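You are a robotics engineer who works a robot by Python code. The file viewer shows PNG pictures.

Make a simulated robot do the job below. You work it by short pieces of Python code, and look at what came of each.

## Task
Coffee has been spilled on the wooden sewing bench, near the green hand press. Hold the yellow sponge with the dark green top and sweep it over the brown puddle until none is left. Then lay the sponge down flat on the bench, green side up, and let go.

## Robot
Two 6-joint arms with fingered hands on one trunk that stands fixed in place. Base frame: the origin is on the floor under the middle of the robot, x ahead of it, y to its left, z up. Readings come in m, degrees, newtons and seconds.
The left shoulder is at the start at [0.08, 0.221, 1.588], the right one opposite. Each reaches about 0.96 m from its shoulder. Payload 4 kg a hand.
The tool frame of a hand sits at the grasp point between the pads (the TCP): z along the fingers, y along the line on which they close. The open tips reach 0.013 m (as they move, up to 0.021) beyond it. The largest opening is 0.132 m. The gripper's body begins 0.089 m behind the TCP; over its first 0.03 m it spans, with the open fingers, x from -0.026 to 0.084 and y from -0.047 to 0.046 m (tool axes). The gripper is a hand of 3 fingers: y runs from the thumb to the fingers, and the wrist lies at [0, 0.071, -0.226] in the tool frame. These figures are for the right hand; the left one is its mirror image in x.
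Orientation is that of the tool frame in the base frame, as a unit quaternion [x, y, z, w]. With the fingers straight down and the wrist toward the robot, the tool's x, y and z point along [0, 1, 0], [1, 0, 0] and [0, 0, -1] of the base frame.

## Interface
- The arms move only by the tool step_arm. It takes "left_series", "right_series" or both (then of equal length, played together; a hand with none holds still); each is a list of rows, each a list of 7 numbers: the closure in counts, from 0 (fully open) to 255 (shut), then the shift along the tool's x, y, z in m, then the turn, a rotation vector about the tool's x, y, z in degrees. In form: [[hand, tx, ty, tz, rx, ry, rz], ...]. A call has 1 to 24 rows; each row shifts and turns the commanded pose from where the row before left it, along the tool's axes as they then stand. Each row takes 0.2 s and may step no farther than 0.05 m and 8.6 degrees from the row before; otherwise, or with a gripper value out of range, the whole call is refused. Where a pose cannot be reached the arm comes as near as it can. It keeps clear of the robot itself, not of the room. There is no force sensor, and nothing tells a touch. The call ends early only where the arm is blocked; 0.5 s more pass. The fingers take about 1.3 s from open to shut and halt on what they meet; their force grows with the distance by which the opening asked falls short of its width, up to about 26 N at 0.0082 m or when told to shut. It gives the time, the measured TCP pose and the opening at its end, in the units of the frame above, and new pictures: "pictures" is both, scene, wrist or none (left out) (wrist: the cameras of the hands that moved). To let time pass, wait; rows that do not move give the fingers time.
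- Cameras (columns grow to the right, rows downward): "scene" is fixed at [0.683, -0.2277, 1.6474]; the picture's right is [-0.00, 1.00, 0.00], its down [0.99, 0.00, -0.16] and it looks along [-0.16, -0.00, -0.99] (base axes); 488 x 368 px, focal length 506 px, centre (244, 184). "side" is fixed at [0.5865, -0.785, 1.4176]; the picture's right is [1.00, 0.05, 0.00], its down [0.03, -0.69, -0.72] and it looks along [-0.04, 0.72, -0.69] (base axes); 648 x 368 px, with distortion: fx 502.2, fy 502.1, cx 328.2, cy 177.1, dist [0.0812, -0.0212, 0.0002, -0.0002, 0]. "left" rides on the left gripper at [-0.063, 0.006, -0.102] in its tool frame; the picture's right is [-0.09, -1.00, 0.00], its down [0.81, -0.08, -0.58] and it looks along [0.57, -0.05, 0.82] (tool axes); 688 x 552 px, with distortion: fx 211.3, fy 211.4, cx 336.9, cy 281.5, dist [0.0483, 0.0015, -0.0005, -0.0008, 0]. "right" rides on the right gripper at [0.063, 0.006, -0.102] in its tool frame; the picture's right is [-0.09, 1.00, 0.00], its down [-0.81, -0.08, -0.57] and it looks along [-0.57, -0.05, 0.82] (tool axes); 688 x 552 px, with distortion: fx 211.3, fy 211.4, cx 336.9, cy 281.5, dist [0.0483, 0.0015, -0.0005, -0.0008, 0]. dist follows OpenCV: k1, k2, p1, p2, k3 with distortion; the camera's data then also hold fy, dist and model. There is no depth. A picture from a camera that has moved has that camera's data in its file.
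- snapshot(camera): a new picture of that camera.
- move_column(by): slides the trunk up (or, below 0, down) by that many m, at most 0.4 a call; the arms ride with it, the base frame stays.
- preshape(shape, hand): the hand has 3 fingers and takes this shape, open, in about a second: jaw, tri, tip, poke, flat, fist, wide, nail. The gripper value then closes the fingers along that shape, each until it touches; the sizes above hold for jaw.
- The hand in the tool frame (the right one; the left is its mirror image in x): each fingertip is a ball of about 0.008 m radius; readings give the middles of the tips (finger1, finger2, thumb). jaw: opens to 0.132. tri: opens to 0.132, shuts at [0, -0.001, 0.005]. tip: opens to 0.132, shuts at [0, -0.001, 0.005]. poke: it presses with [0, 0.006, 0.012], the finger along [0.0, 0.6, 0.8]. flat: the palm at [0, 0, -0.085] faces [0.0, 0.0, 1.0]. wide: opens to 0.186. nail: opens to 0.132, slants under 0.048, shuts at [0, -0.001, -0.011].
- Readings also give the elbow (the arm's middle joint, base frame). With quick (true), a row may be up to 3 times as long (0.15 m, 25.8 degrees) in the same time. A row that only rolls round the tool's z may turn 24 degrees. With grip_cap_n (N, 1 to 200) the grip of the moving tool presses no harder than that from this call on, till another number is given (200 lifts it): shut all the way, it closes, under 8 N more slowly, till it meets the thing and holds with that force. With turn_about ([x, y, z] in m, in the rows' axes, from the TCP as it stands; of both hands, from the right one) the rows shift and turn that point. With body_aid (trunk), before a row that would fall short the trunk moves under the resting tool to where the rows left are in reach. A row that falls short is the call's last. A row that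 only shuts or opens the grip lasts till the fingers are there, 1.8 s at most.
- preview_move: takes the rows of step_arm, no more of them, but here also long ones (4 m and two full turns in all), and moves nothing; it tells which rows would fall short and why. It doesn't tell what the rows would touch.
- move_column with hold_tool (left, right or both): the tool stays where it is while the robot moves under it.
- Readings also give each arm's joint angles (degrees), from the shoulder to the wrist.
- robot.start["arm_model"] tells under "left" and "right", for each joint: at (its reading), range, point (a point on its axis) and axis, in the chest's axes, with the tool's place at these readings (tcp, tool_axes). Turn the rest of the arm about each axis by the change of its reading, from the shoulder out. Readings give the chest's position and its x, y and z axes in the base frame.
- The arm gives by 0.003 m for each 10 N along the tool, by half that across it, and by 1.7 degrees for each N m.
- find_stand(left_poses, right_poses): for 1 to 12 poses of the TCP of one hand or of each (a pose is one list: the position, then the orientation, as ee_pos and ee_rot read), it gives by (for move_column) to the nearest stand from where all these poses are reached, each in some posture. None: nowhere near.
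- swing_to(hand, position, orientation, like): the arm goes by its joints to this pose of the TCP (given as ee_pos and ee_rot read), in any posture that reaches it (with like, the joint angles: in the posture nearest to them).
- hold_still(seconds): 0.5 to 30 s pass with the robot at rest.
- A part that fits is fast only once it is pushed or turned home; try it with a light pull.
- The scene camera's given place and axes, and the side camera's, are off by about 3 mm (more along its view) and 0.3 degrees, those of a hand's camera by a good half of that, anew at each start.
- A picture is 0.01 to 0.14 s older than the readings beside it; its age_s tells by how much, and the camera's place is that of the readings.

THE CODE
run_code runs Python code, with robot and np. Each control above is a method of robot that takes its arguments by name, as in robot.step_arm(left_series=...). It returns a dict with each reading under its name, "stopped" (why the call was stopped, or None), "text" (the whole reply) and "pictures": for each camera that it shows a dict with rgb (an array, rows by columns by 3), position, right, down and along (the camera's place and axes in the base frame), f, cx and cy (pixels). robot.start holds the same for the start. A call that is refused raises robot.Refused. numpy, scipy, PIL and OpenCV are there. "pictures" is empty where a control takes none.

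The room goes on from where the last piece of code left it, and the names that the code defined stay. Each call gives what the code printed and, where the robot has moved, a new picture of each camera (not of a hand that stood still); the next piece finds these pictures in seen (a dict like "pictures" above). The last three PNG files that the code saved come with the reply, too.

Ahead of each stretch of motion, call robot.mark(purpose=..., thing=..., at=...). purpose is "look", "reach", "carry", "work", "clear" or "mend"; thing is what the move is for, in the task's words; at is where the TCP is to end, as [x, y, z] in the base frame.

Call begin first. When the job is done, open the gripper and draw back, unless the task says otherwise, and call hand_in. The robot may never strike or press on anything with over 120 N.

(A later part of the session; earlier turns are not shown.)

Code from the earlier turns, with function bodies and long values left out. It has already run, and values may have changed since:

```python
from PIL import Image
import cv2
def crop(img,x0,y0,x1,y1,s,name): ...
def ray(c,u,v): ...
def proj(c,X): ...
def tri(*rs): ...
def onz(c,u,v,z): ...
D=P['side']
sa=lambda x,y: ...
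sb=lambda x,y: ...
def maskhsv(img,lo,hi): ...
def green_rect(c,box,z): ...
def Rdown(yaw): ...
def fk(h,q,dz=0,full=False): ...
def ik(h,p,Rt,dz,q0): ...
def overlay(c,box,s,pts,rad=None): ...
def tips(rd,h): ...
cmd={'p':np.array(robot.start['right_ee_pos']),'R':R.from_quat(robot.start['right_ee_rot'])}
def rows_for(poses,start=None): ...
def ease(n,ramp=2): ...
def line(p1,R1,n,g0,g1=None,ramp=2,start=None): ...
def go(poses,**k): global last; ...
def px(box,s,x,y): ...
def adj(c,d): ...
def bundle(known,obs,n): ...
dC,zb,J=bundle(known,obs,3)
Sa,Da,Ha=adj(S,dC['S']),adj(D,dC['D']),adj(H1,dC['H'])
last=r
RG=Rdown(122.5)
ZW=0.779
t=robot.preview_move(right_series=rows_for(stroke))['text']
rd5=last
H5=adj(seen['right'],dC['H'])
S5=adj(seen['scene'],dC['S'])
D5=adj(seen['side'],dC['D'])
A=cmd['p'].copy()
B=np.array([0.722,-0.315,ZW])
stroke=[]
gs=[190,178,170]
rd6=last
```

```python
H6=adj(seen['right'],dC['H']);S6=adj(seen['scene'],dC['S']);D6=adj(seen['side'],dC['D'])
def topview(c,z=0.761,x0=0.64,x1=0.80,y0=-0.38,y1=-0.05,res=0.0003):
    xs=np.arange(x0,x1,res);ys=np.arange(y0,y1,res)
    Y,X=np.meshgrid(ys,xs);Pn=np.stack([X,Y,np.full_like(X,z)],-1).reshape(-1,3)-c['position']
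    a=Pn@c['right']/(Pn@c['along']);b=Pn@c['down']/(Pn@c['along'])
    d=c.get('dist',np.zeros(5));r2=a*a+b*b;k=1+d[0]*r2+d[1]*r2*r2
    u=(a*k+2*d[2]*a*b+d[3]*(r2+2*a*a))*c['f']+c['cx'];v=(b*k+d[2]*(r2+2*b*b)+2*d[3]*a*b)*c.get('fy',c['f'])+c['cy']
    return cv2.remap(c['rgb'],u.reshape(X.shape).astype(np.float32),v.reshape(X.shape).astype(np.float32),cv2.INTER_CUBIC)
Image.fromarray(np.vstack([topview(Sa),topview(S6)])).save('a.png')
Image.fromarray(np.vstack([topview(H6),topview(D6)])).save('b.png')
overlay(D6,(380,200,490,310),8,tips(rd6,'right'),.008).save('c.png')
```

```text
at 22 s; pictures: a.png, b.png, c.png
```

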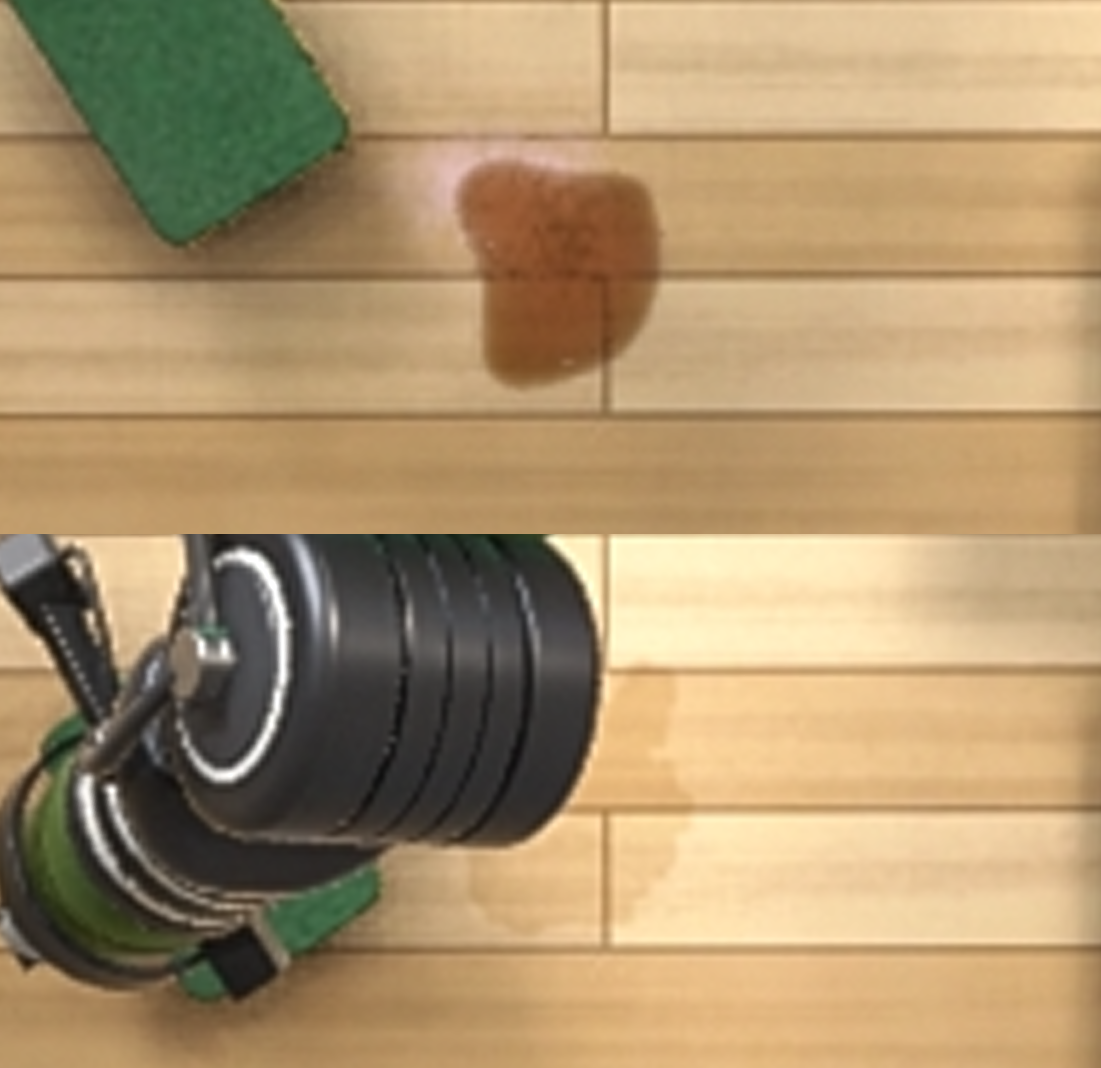

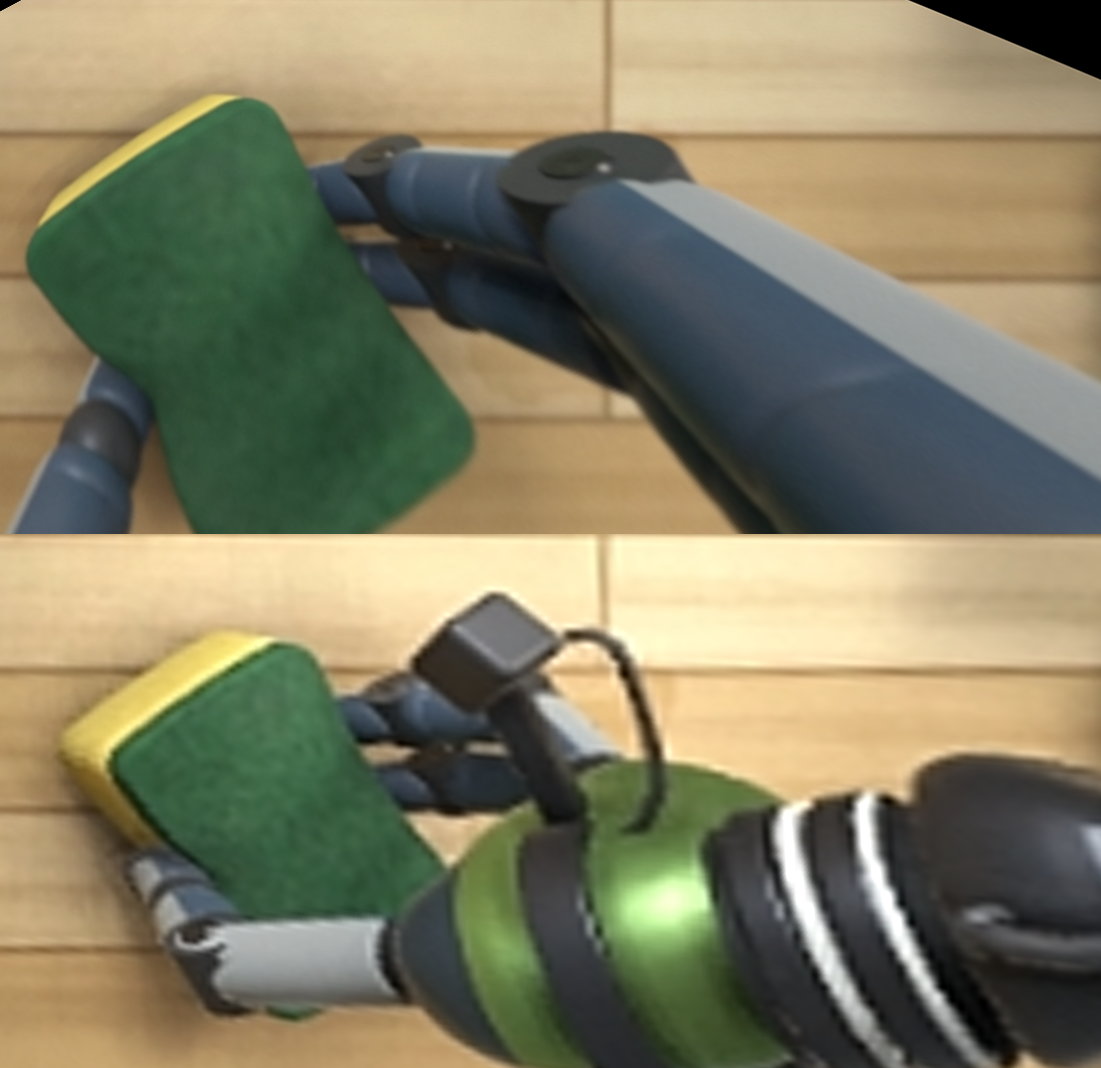

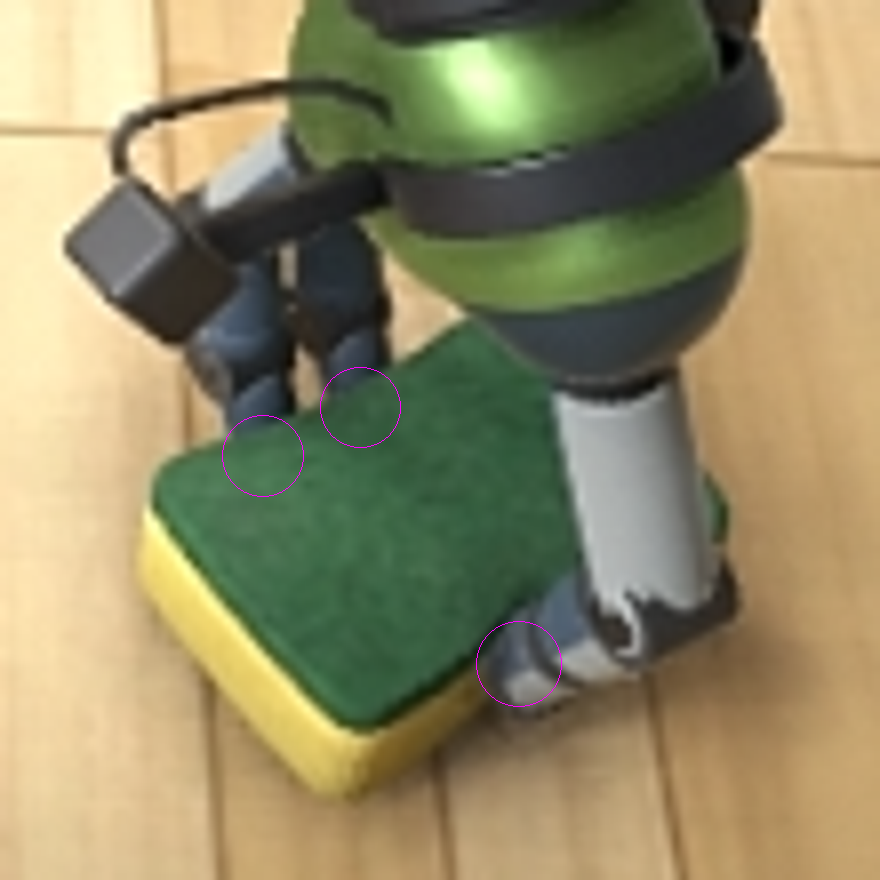

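```python
B=np.array([0.722,-0.122,ZW])
stroke=line(B,RG,15,170,ramp=3)
t=robot.preview_move(right_series=rows_for(stroke))['text'];print(t)
if t.startswith('every row'):
    robot.mark(purpose='work',thing='brown puddle of coffee',at=B.tolist())
    r=go(stroke);rd7=last
```

```text
every row is in reach
right fingertips at the last pose, as now bent (base frame): [[0.692, -0.101, 0.772], [0.712, -0.088, 0.772], [0.736, -0.147, 0.774]]
time: 24.9
left_ee_pos: [0.4914, -0.0115, 0.6569]
left_ee_rot: [0.707, 0.707, 0.0, -0.002]
left_opening: 0.1319
left_shape: jaw
left_fingertips: [[-0.0118, 0.0735, 0.0043], [0.0117, 0.0746, 0.0056], [0.0, -0.0746, 0.004]]
left_joint angles: [-25.4, 24.7, 0.0, 55.3, 17.8, -115.3, 27.8]
left_elbow: [0.2529, 0.1391, 0.9876]
right_ee_pos: [0.7191, -0.1231, 0.7782]
right_ee_rot: [-0.28, 0.96, -0.003, 0.001]
right_opening: 0.044
right_shape: jaw
right_fingertips: [[0.0117, 0.0314, 0.005], [-0.0125, 0.0308, 0.0057], [-0.0007, -0.0327, 0.0053]]
right_joint angles: [-16.1, 39.6, 0.0, 51.2, -39.9, -79.6, -102.9]
right_elbow: [0.3405, -0.1465, 1.0433]
right joints allow a turn about the tool's z of: [20.0, -60.0]
trunk travel left (down, up): [-0.56, 0.28]
chest position: [0.0174, -0.0138, 1.3101]
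chest axes: [[0.9999, 0.0001, -0.0129], [0.0, 0.9999, 0.0103], [0.0129, -0.0103, 0.9999]]
cmd [ 0.722 -0.122  0.779] err [-0.0029 -0.0011 -0.0008] [ 0.3621 -0.0138 -0.0204]
at 25 s; pictures: scene, right, side
```

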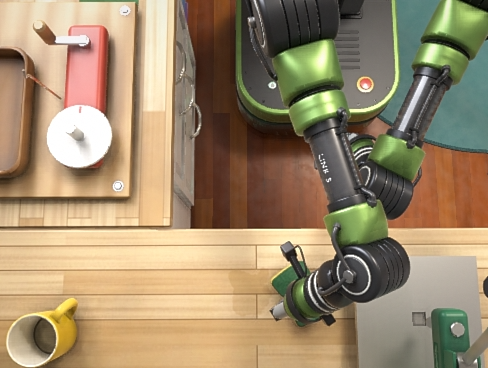

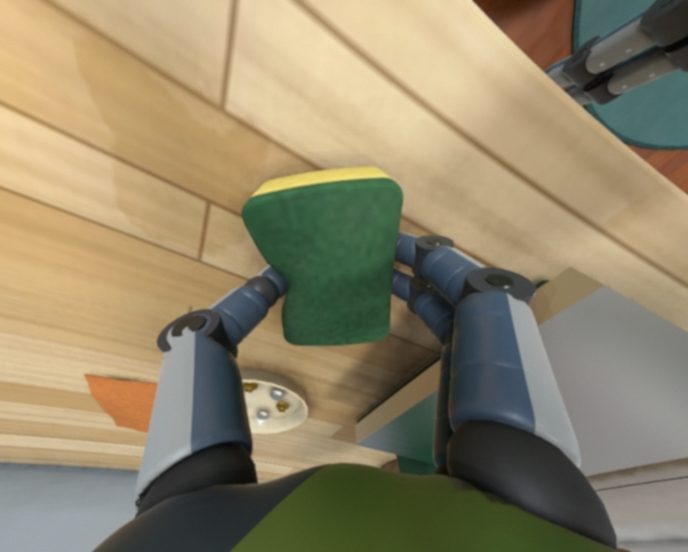

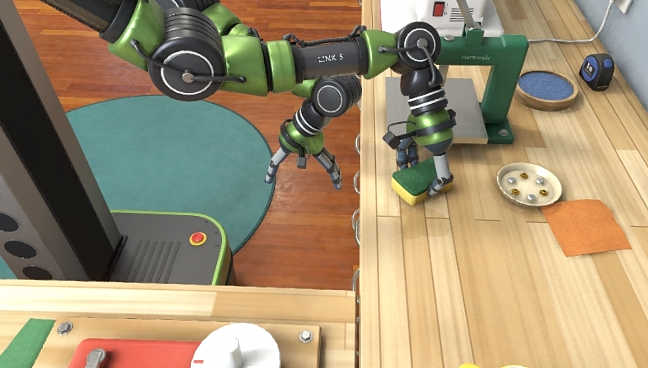

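```python
H7=adj(seen['right'],dC['H']);S7=adj(seen['scene'],dC['S']);D7=adj(seen['side'],dC['D'])
Image.fromarray(np.vstack([topview(S5),topview(S7)])).save('a.png')
Image.fromarray(np.vstack([topview(H5),topview(H7)])).save('b.png')
Image.fromarray(np.vstack([topview(D5),topview(D7)])).save('c.png')
```

```text
at 25 s; pictures: a.png, b.png, c.png
```

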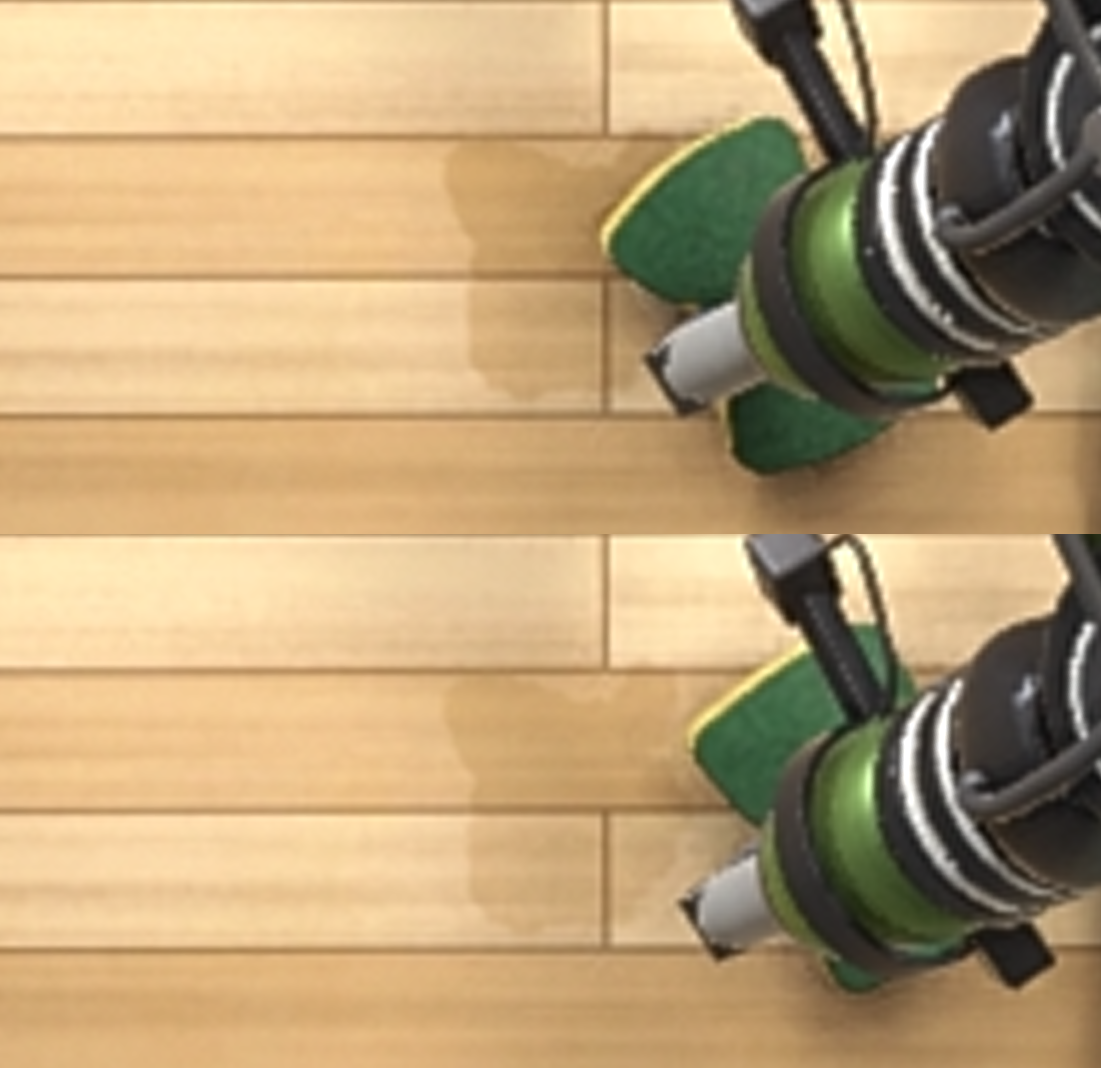

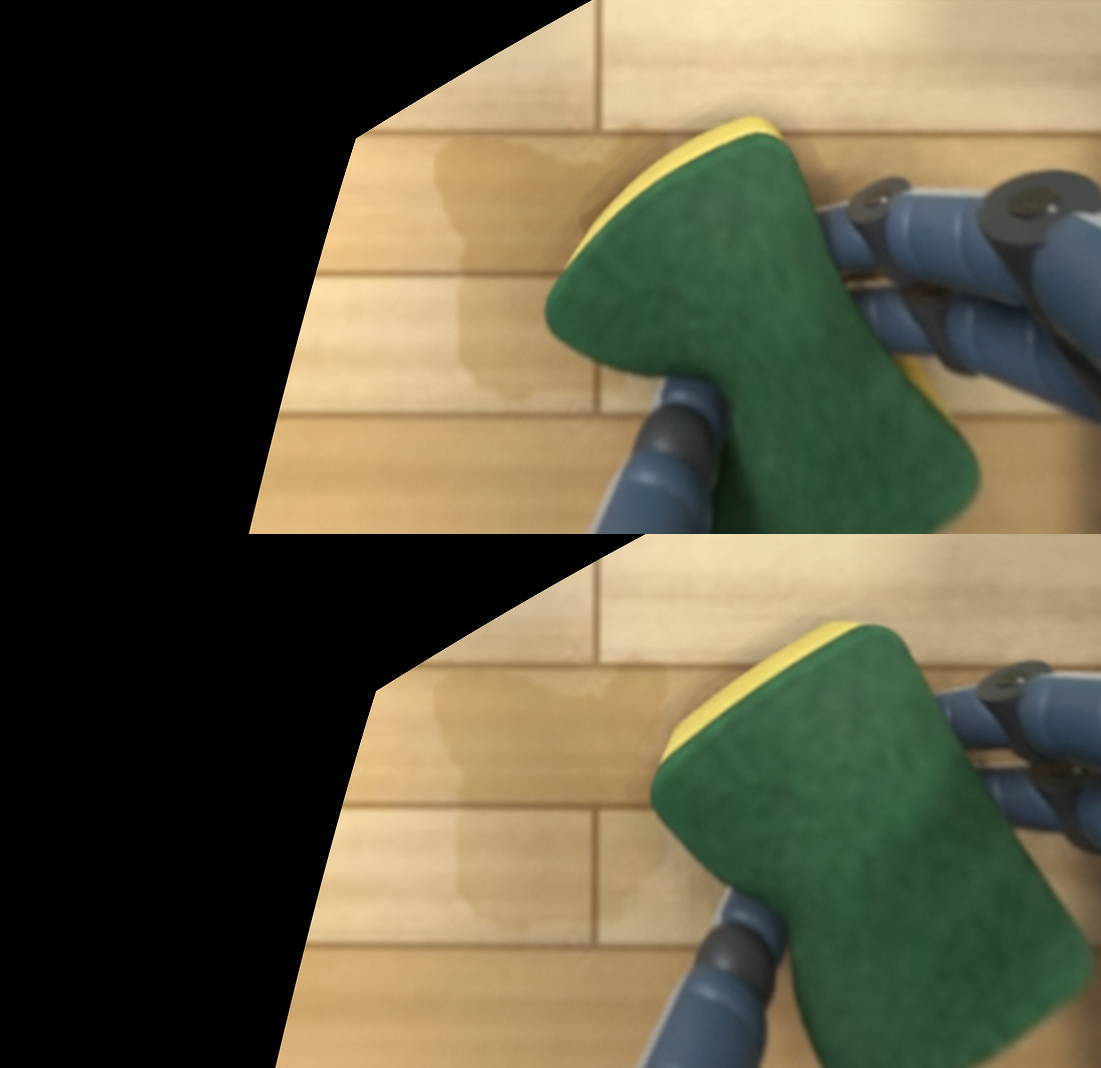

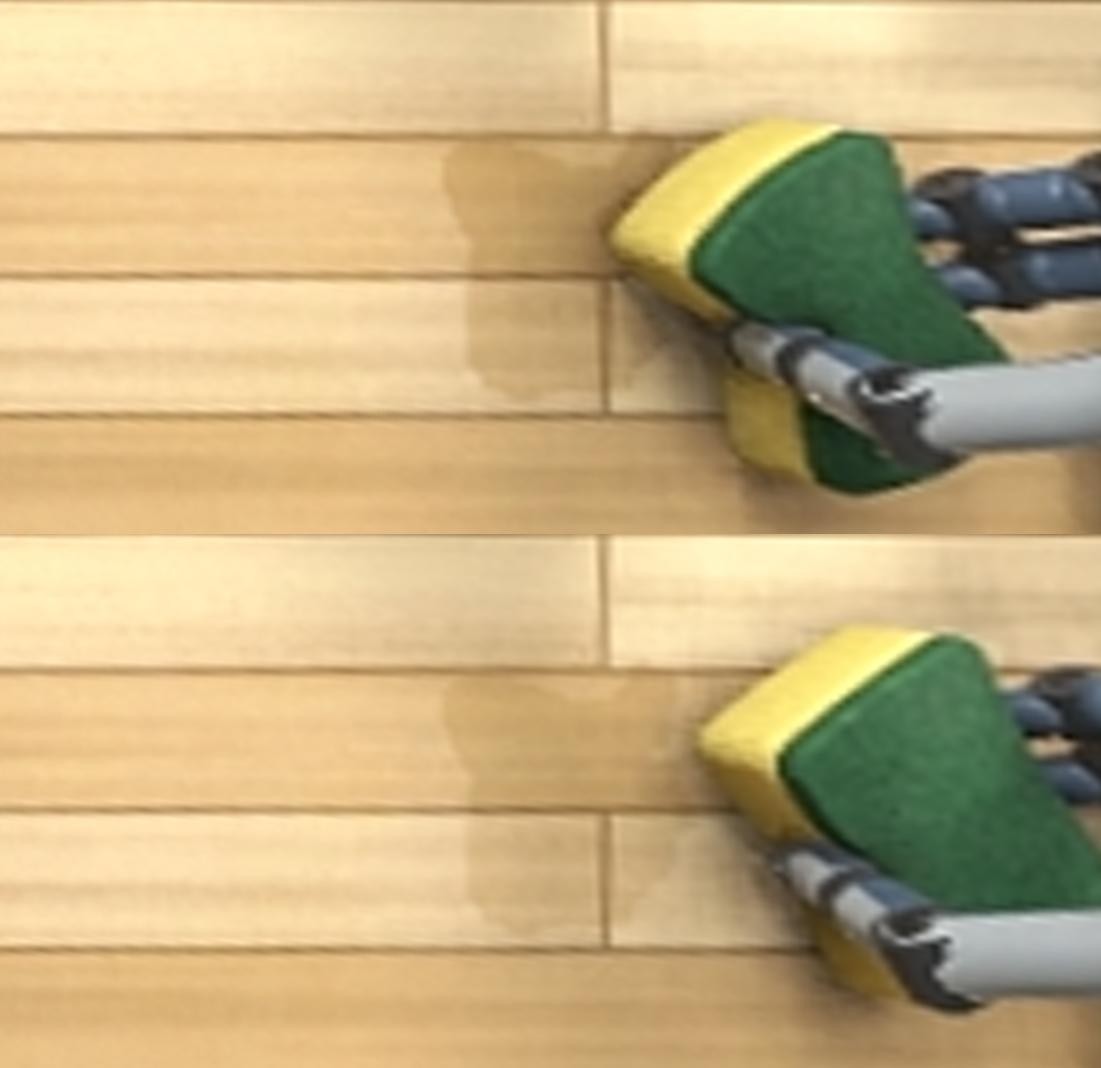

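```python
def contrast(c):
    t=topview(c).astype(float)
    return (t[295:375,480:515].mean((0,1))/t[295:375,415:450].mean((0,1))).round(3),(t[165:200,462:500].mean((0,1))/t[165:200,395:433].mean((0,1))).round(3)
for n,c in [('S5',S5),('S7',S7),('D5',D5),('D7',D7),('H5',H5),('H7',H7)]: print(n,contrast(c))
r=robot.hold_still(seconds=8);print(r['time'])
S8=adj(robot.snapshot(camera='scene')['pictures']['scene'],dC['S']);D8=adj(robot.snapshot(camera='side')['pictures']['side'],dC['D'])
print(contrast(S8),contrast(D8))
Image.fromarray(np.vstack([topview(S8),topview(D8)])).save('a.png')
```

```text
S5 (array([0.888, 0.848, 0.772]), array([0.89 , 0.854, 0.768]))
S7 (array([0.909, 0.877, 0.824]), array([0.91 , 0.886, 0.818]))
D5 (array([0.875, 0.841, 0.76 ]), array([0.879, 0.846, 0.757]))
D7 (array([0.905, 0.88 , 0.823]), array([0.898, 0.877, 0.805]))
H5 (array([0.861, 0.833, 0.756]), array([0.859, 0.83 , 0.748]))
H7 (array([0.889, 0.871, 0.816]), array([0.881, 0.864, 0.801]))
32.9
(array([0.936, 0.911, 0.887]), array([0.935, 0.919, 0.877])) (array([0.93 , 0.913, 0.883]), array([0.924, 0.911, 0.867]))
at 33 s; pictures: scene, side, a.png
```

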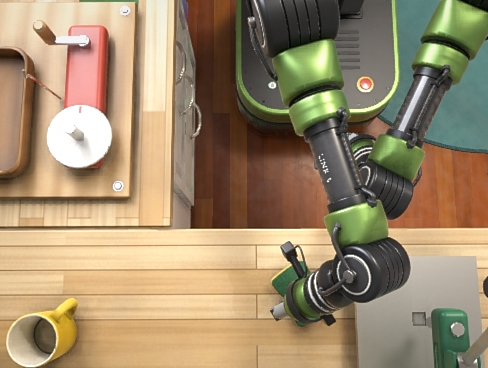

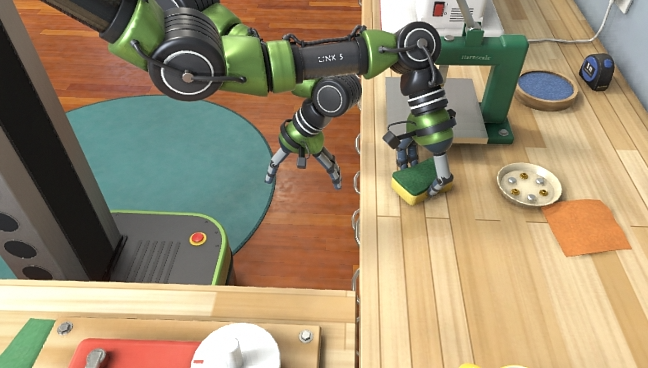

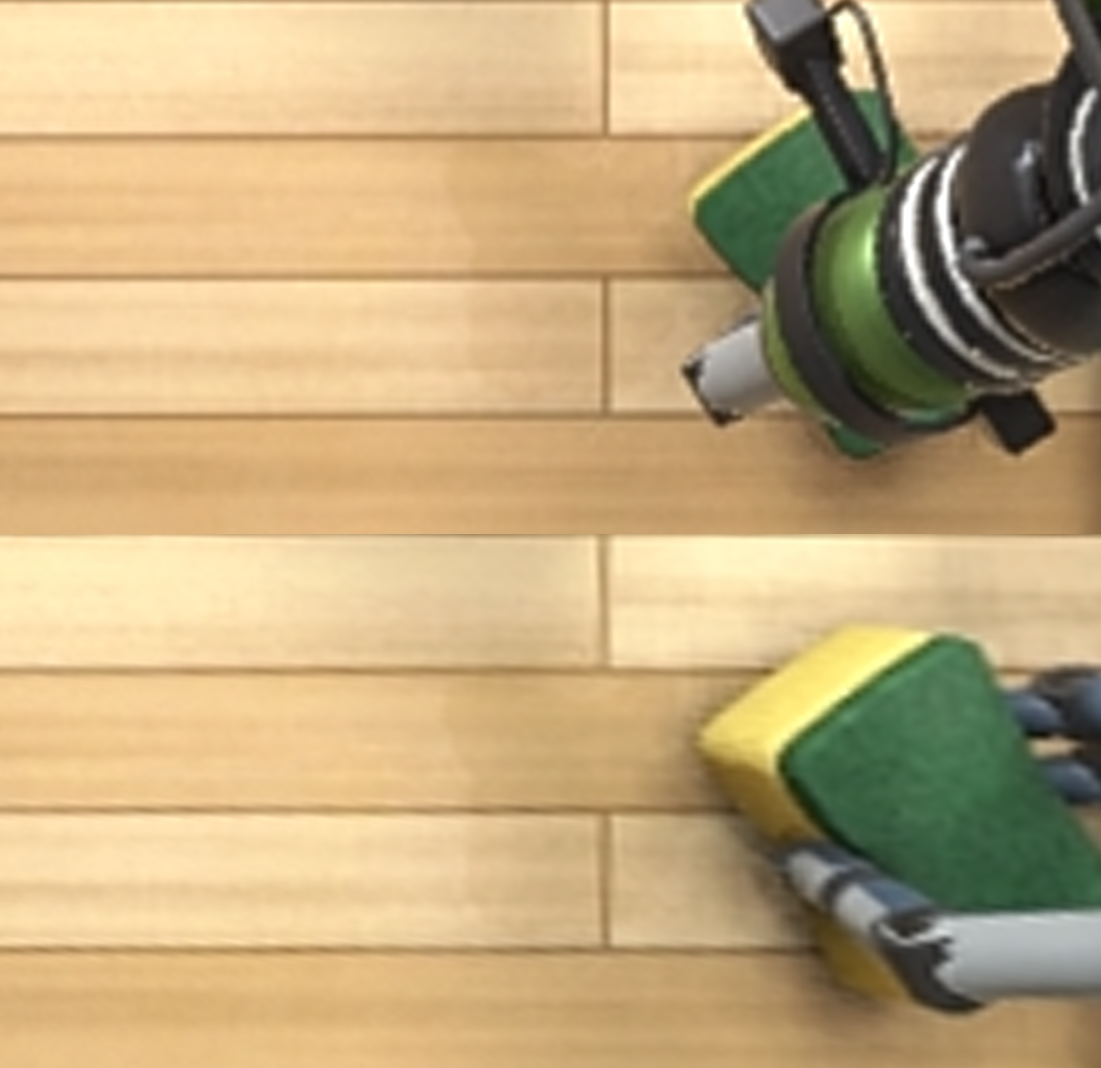

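```python
p0=cmd['p'].copy();E=np.array([0.687,-0.325,0.7805])
carry=[]
for s,z in [(0,0.786),(0.04,0.797),(0.14,0.805),(0.30,0.809),(0.5,0.81),(0.70,0.808),(0.86,0.803),(0.96,0.795),(1,0.787),(1,0.7805)]:
    p=p0+(E-p0)*s;p[2]=z;carry.append((170,p,RG))
robot.mark(purpose='carry',thing='yellow sponge with the dark green top',at=E.tolist())
r=go(carry)
```

```text
time: 35.4
left_ee_pos: [0.4912, -0.0114, 0.6569]
left_ee_rot: [0.707, 0.707, 0.0, -0.002]
left_opening: 0.1319
left_shape: jaw
left_fingertips: [[-0.0118, 0.0735, 0.0043], [0.0117, 0.0746, 0.0056], [0.0, -0.0746, 0.004]]
left_joint angles: [-25.4, 24.6, 0.0, 55.4, 17.8, -115.3, 27.7]
left_elbow: [0.2529, 0.1391, 0.9876]
right_ee_pos: [0.6836, -0.3242, 0.7804]
right_ee_rot: [-0.28, 0.96, -0.003, 0.002]
right_opening: 0.044
right_shape: jaw
right_fingertips: [[0.012, 0.0305, 0.0059], [-0.0125, 0.0308, 0.0057], [-0.0007, -0.0327, 0.0053]]
right_joint angles: [3.4, 28.0, 0.0, 71.5, -33.2, -74.9, -124.2]
right_elbow: [0.2905, -0.2358, 0.9958]
right joints allow a turn about the tool's z of: [70.0, -40.0]
trunk travel left (down, up): [-0.56, 0.28]
chest position: [0.0171, -0.0141, 1.3102]
chest axes: [[0.9999, 0.0001, -0.0126], [0.0, 0.9999, 0.0105], [0.0126, -0.0105, 0.9999]]
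cmd [ 0.687  -0.325   0.7805] err [-0.0034  0.0008 -0.0001] [ 0.3942 -0.1238 -0.0204]
at 35 s; pictures: scene, right, side
```

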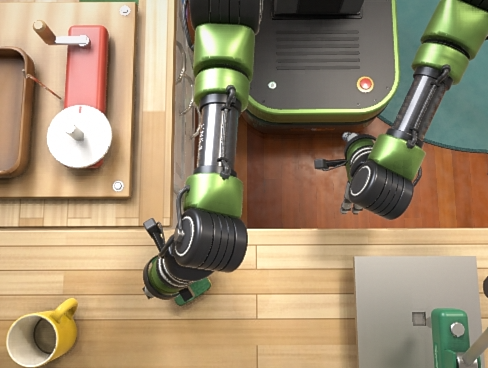

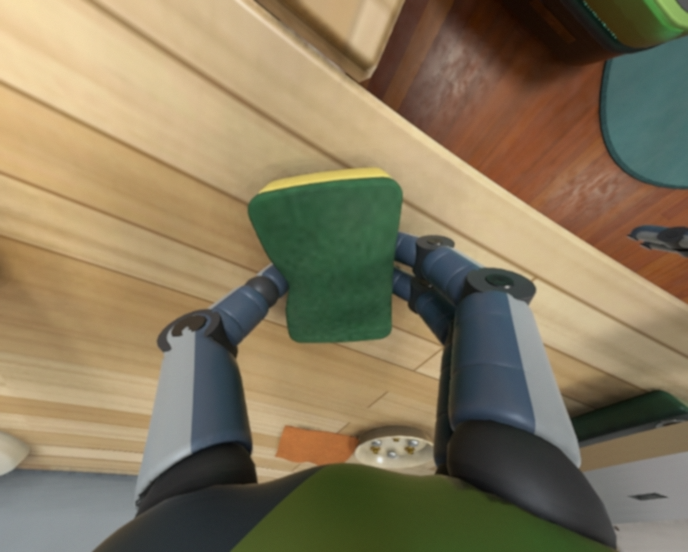

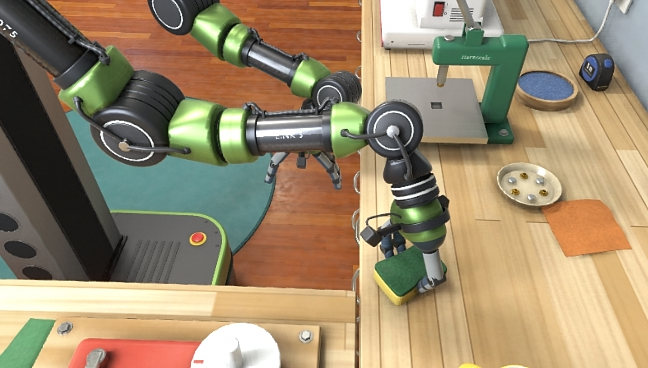

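```python
p0=cmd['p'].copy();F=np.array([0.615,-0.335,0.93])
path=[(70,p0,RG)]
for g,s,z in [(60,0,0.790),(45,0,0.808),(30,0.05,0.832),(15,0.2,0.858),(0,0.45,0.884),(0,0.7,0.906),(0,0.9,0.922),(0,1,0.93)]:
    p=p0+(F-p0)*s;p[2]=z;path.append((g,p,RG))
t=robot.preview_move(right_series=rows_for(path))['text'];print(t)
if t.startswith('every row'):
    robot.mark(purpose='clear',thing='yellow sponge with the dark green top',at=F.tolist())
    r=go(path)
```

```text
every row is in reach
right fingertips at the last pose, as now bent (base frame): [[0.586, -0.315, 0.923], [0.606, -0.302, 0.923], [0.63, -0.361, 0.924]]
time: 38.4
left_ee_pos: [0.4915, -0.0116, 0.6568]
left_ee_rot: [0.707, 0.707, 0.0, -0.002]
left_opening: 0.1319
left_shape: jaw
left_fingertips: [[-0.0118, 0.0735, 0.0043], [0.0117, 0.0746, 0.0056], [0.0, -0.0746, 0.004]]
left_joint angles: [-25.4, 24.7, 0.0, 55.3, 17.8, -115.3, 27.7]
left_elbow: [0.252, 0.14, 0.9832]
right_ee_pos: [0.6121, -0.3363, 0.9293]
right_ee_rot: [-0.282, 0.959, -0.002, 0.002]
right_opening: 0.1322
right_shape: jaw
right_fingertips: [[0.0121, 0.0738, 0.0045], [-0.0119, 0.0736, 0.005], [-0.0001, -0.0754, 0.0036]]
right_joint angles: [5.1, 24.0, 0.0, 104.0, -31.5, -98.2, -140.7]
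right_elbow: [0.2638, -0.2357, 0.9813]
right joints allow a turn about the tool's z of: [40.0, -30.0]
trunk travel left (down, up): [-0.56, 0.28]
chest position: [0.0173, -0.0145, 1.3101]
chest axes: [[0.9999, 0.0001, -0.0128], [0.0, 0.9999, 0.0107], [0.0128, -0.0107, 0.9999]]
cmd [ 0.615 -0.335  0.93 ] err [-0.0029 -0.0013 -0.0007] [ 0.2843 -0.156  -0.2726]
at 38 s; pictures: scene, right, side
```

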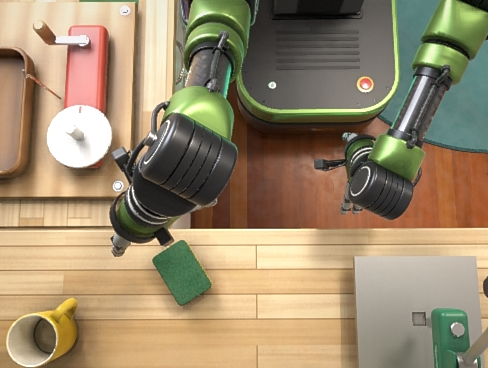

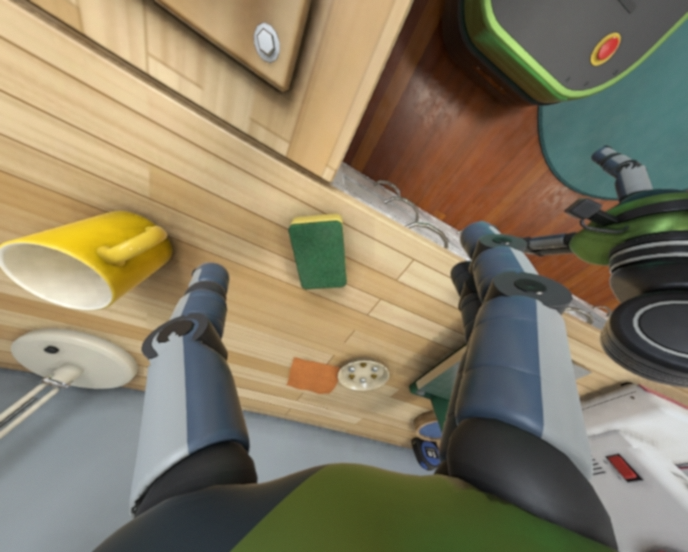

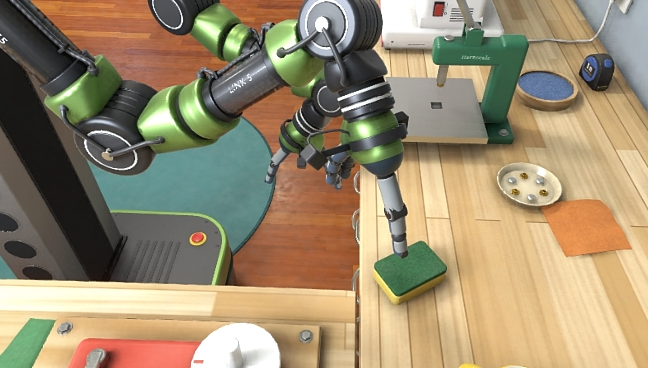

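```python
H9=adj(seen['right'],dC['H']);S9=adj(seen['scene'],dC['S']);D9=adj(seen['side'],dC['D'])
kw=dict(x0=0.60,x1=0.82,y0=-0.42,y1=-0.03,res=0.0004)
Image.fromarray(np.vstack([topview(Sa,**kw),topview(S9,**kw)])).save('a.png')
Image.fromarray(np.vstack([topview(H9,**kw),topview(D9,**kw)])).save('b.png')
Image.fromarray(np.vstack([D['rgb'],D9['rgb']])).resize((972,1104),Image.BICUBIC).save('c.png')
print(green_rect(D9,(360,235,460,310),0.792))
```

```text
((684.6781616210938, -326.5025329589844), (96.91046905517578, 65.91358184814453), 32.68810272216797)
at 38 s; pictures: a.png, b.png, c.png
```

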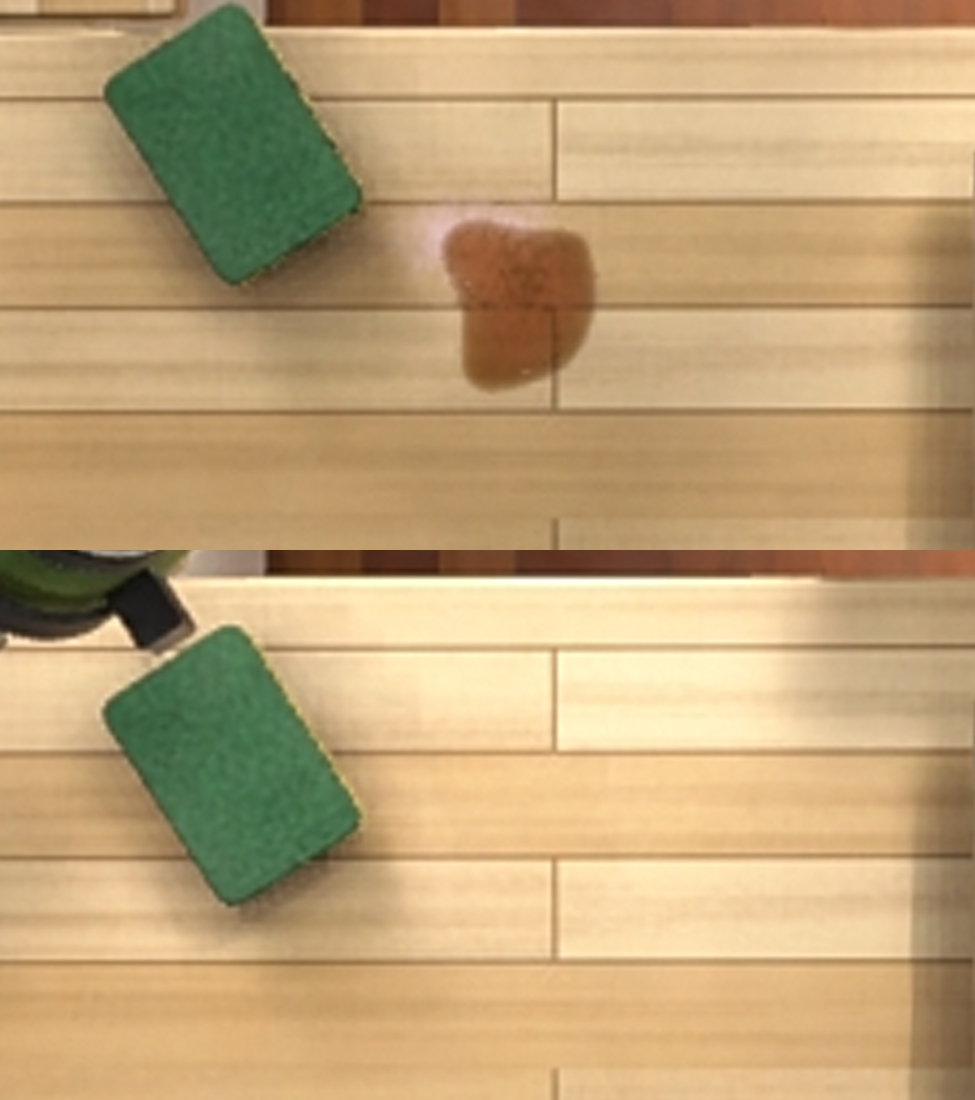

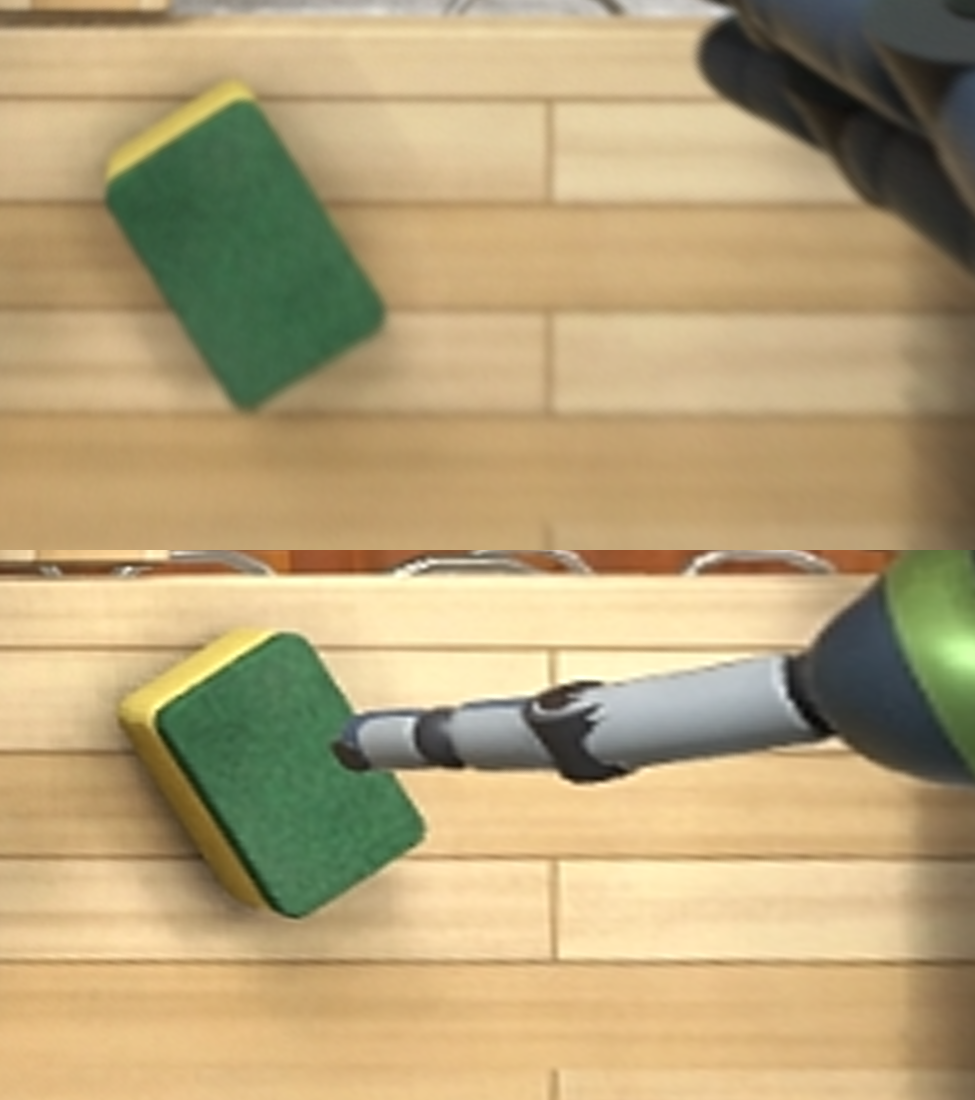

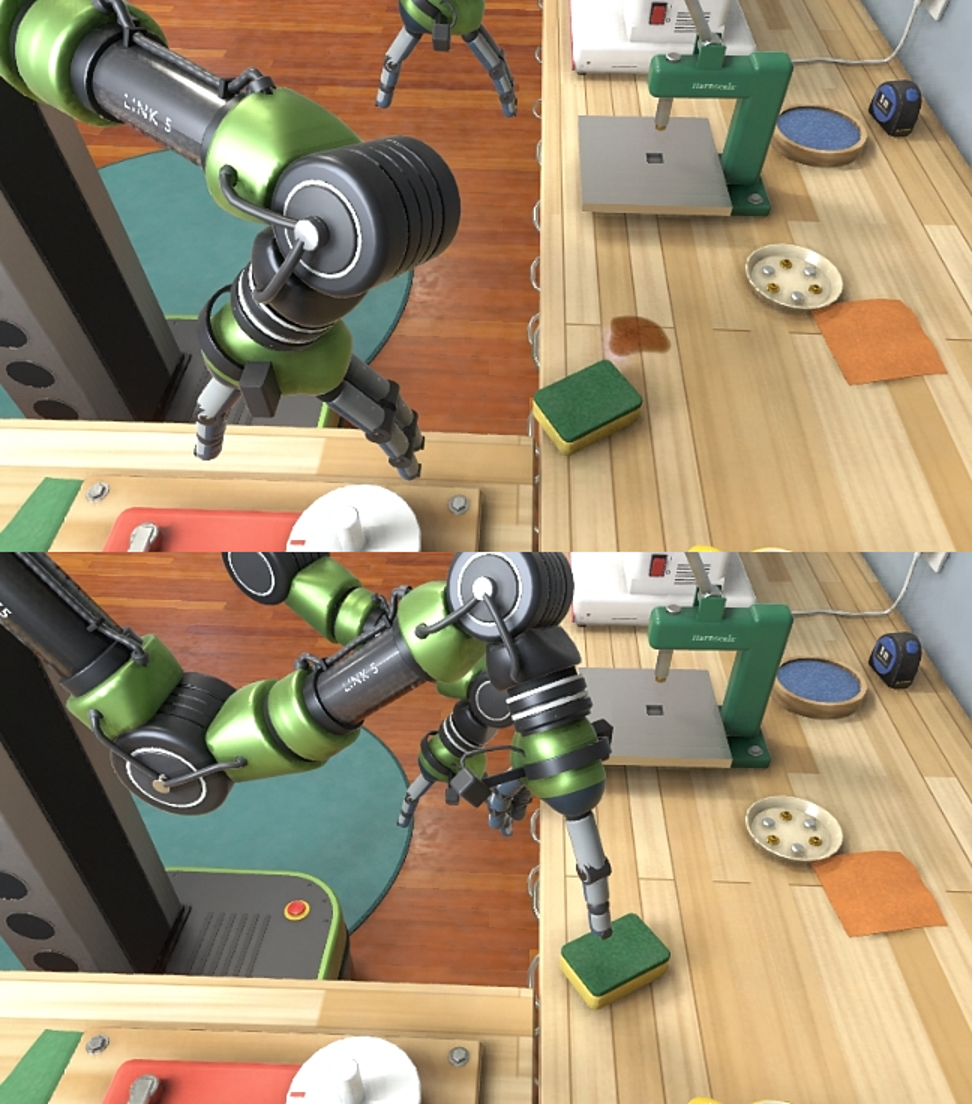

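Request:
hand_in()

```text
Handed in.
```

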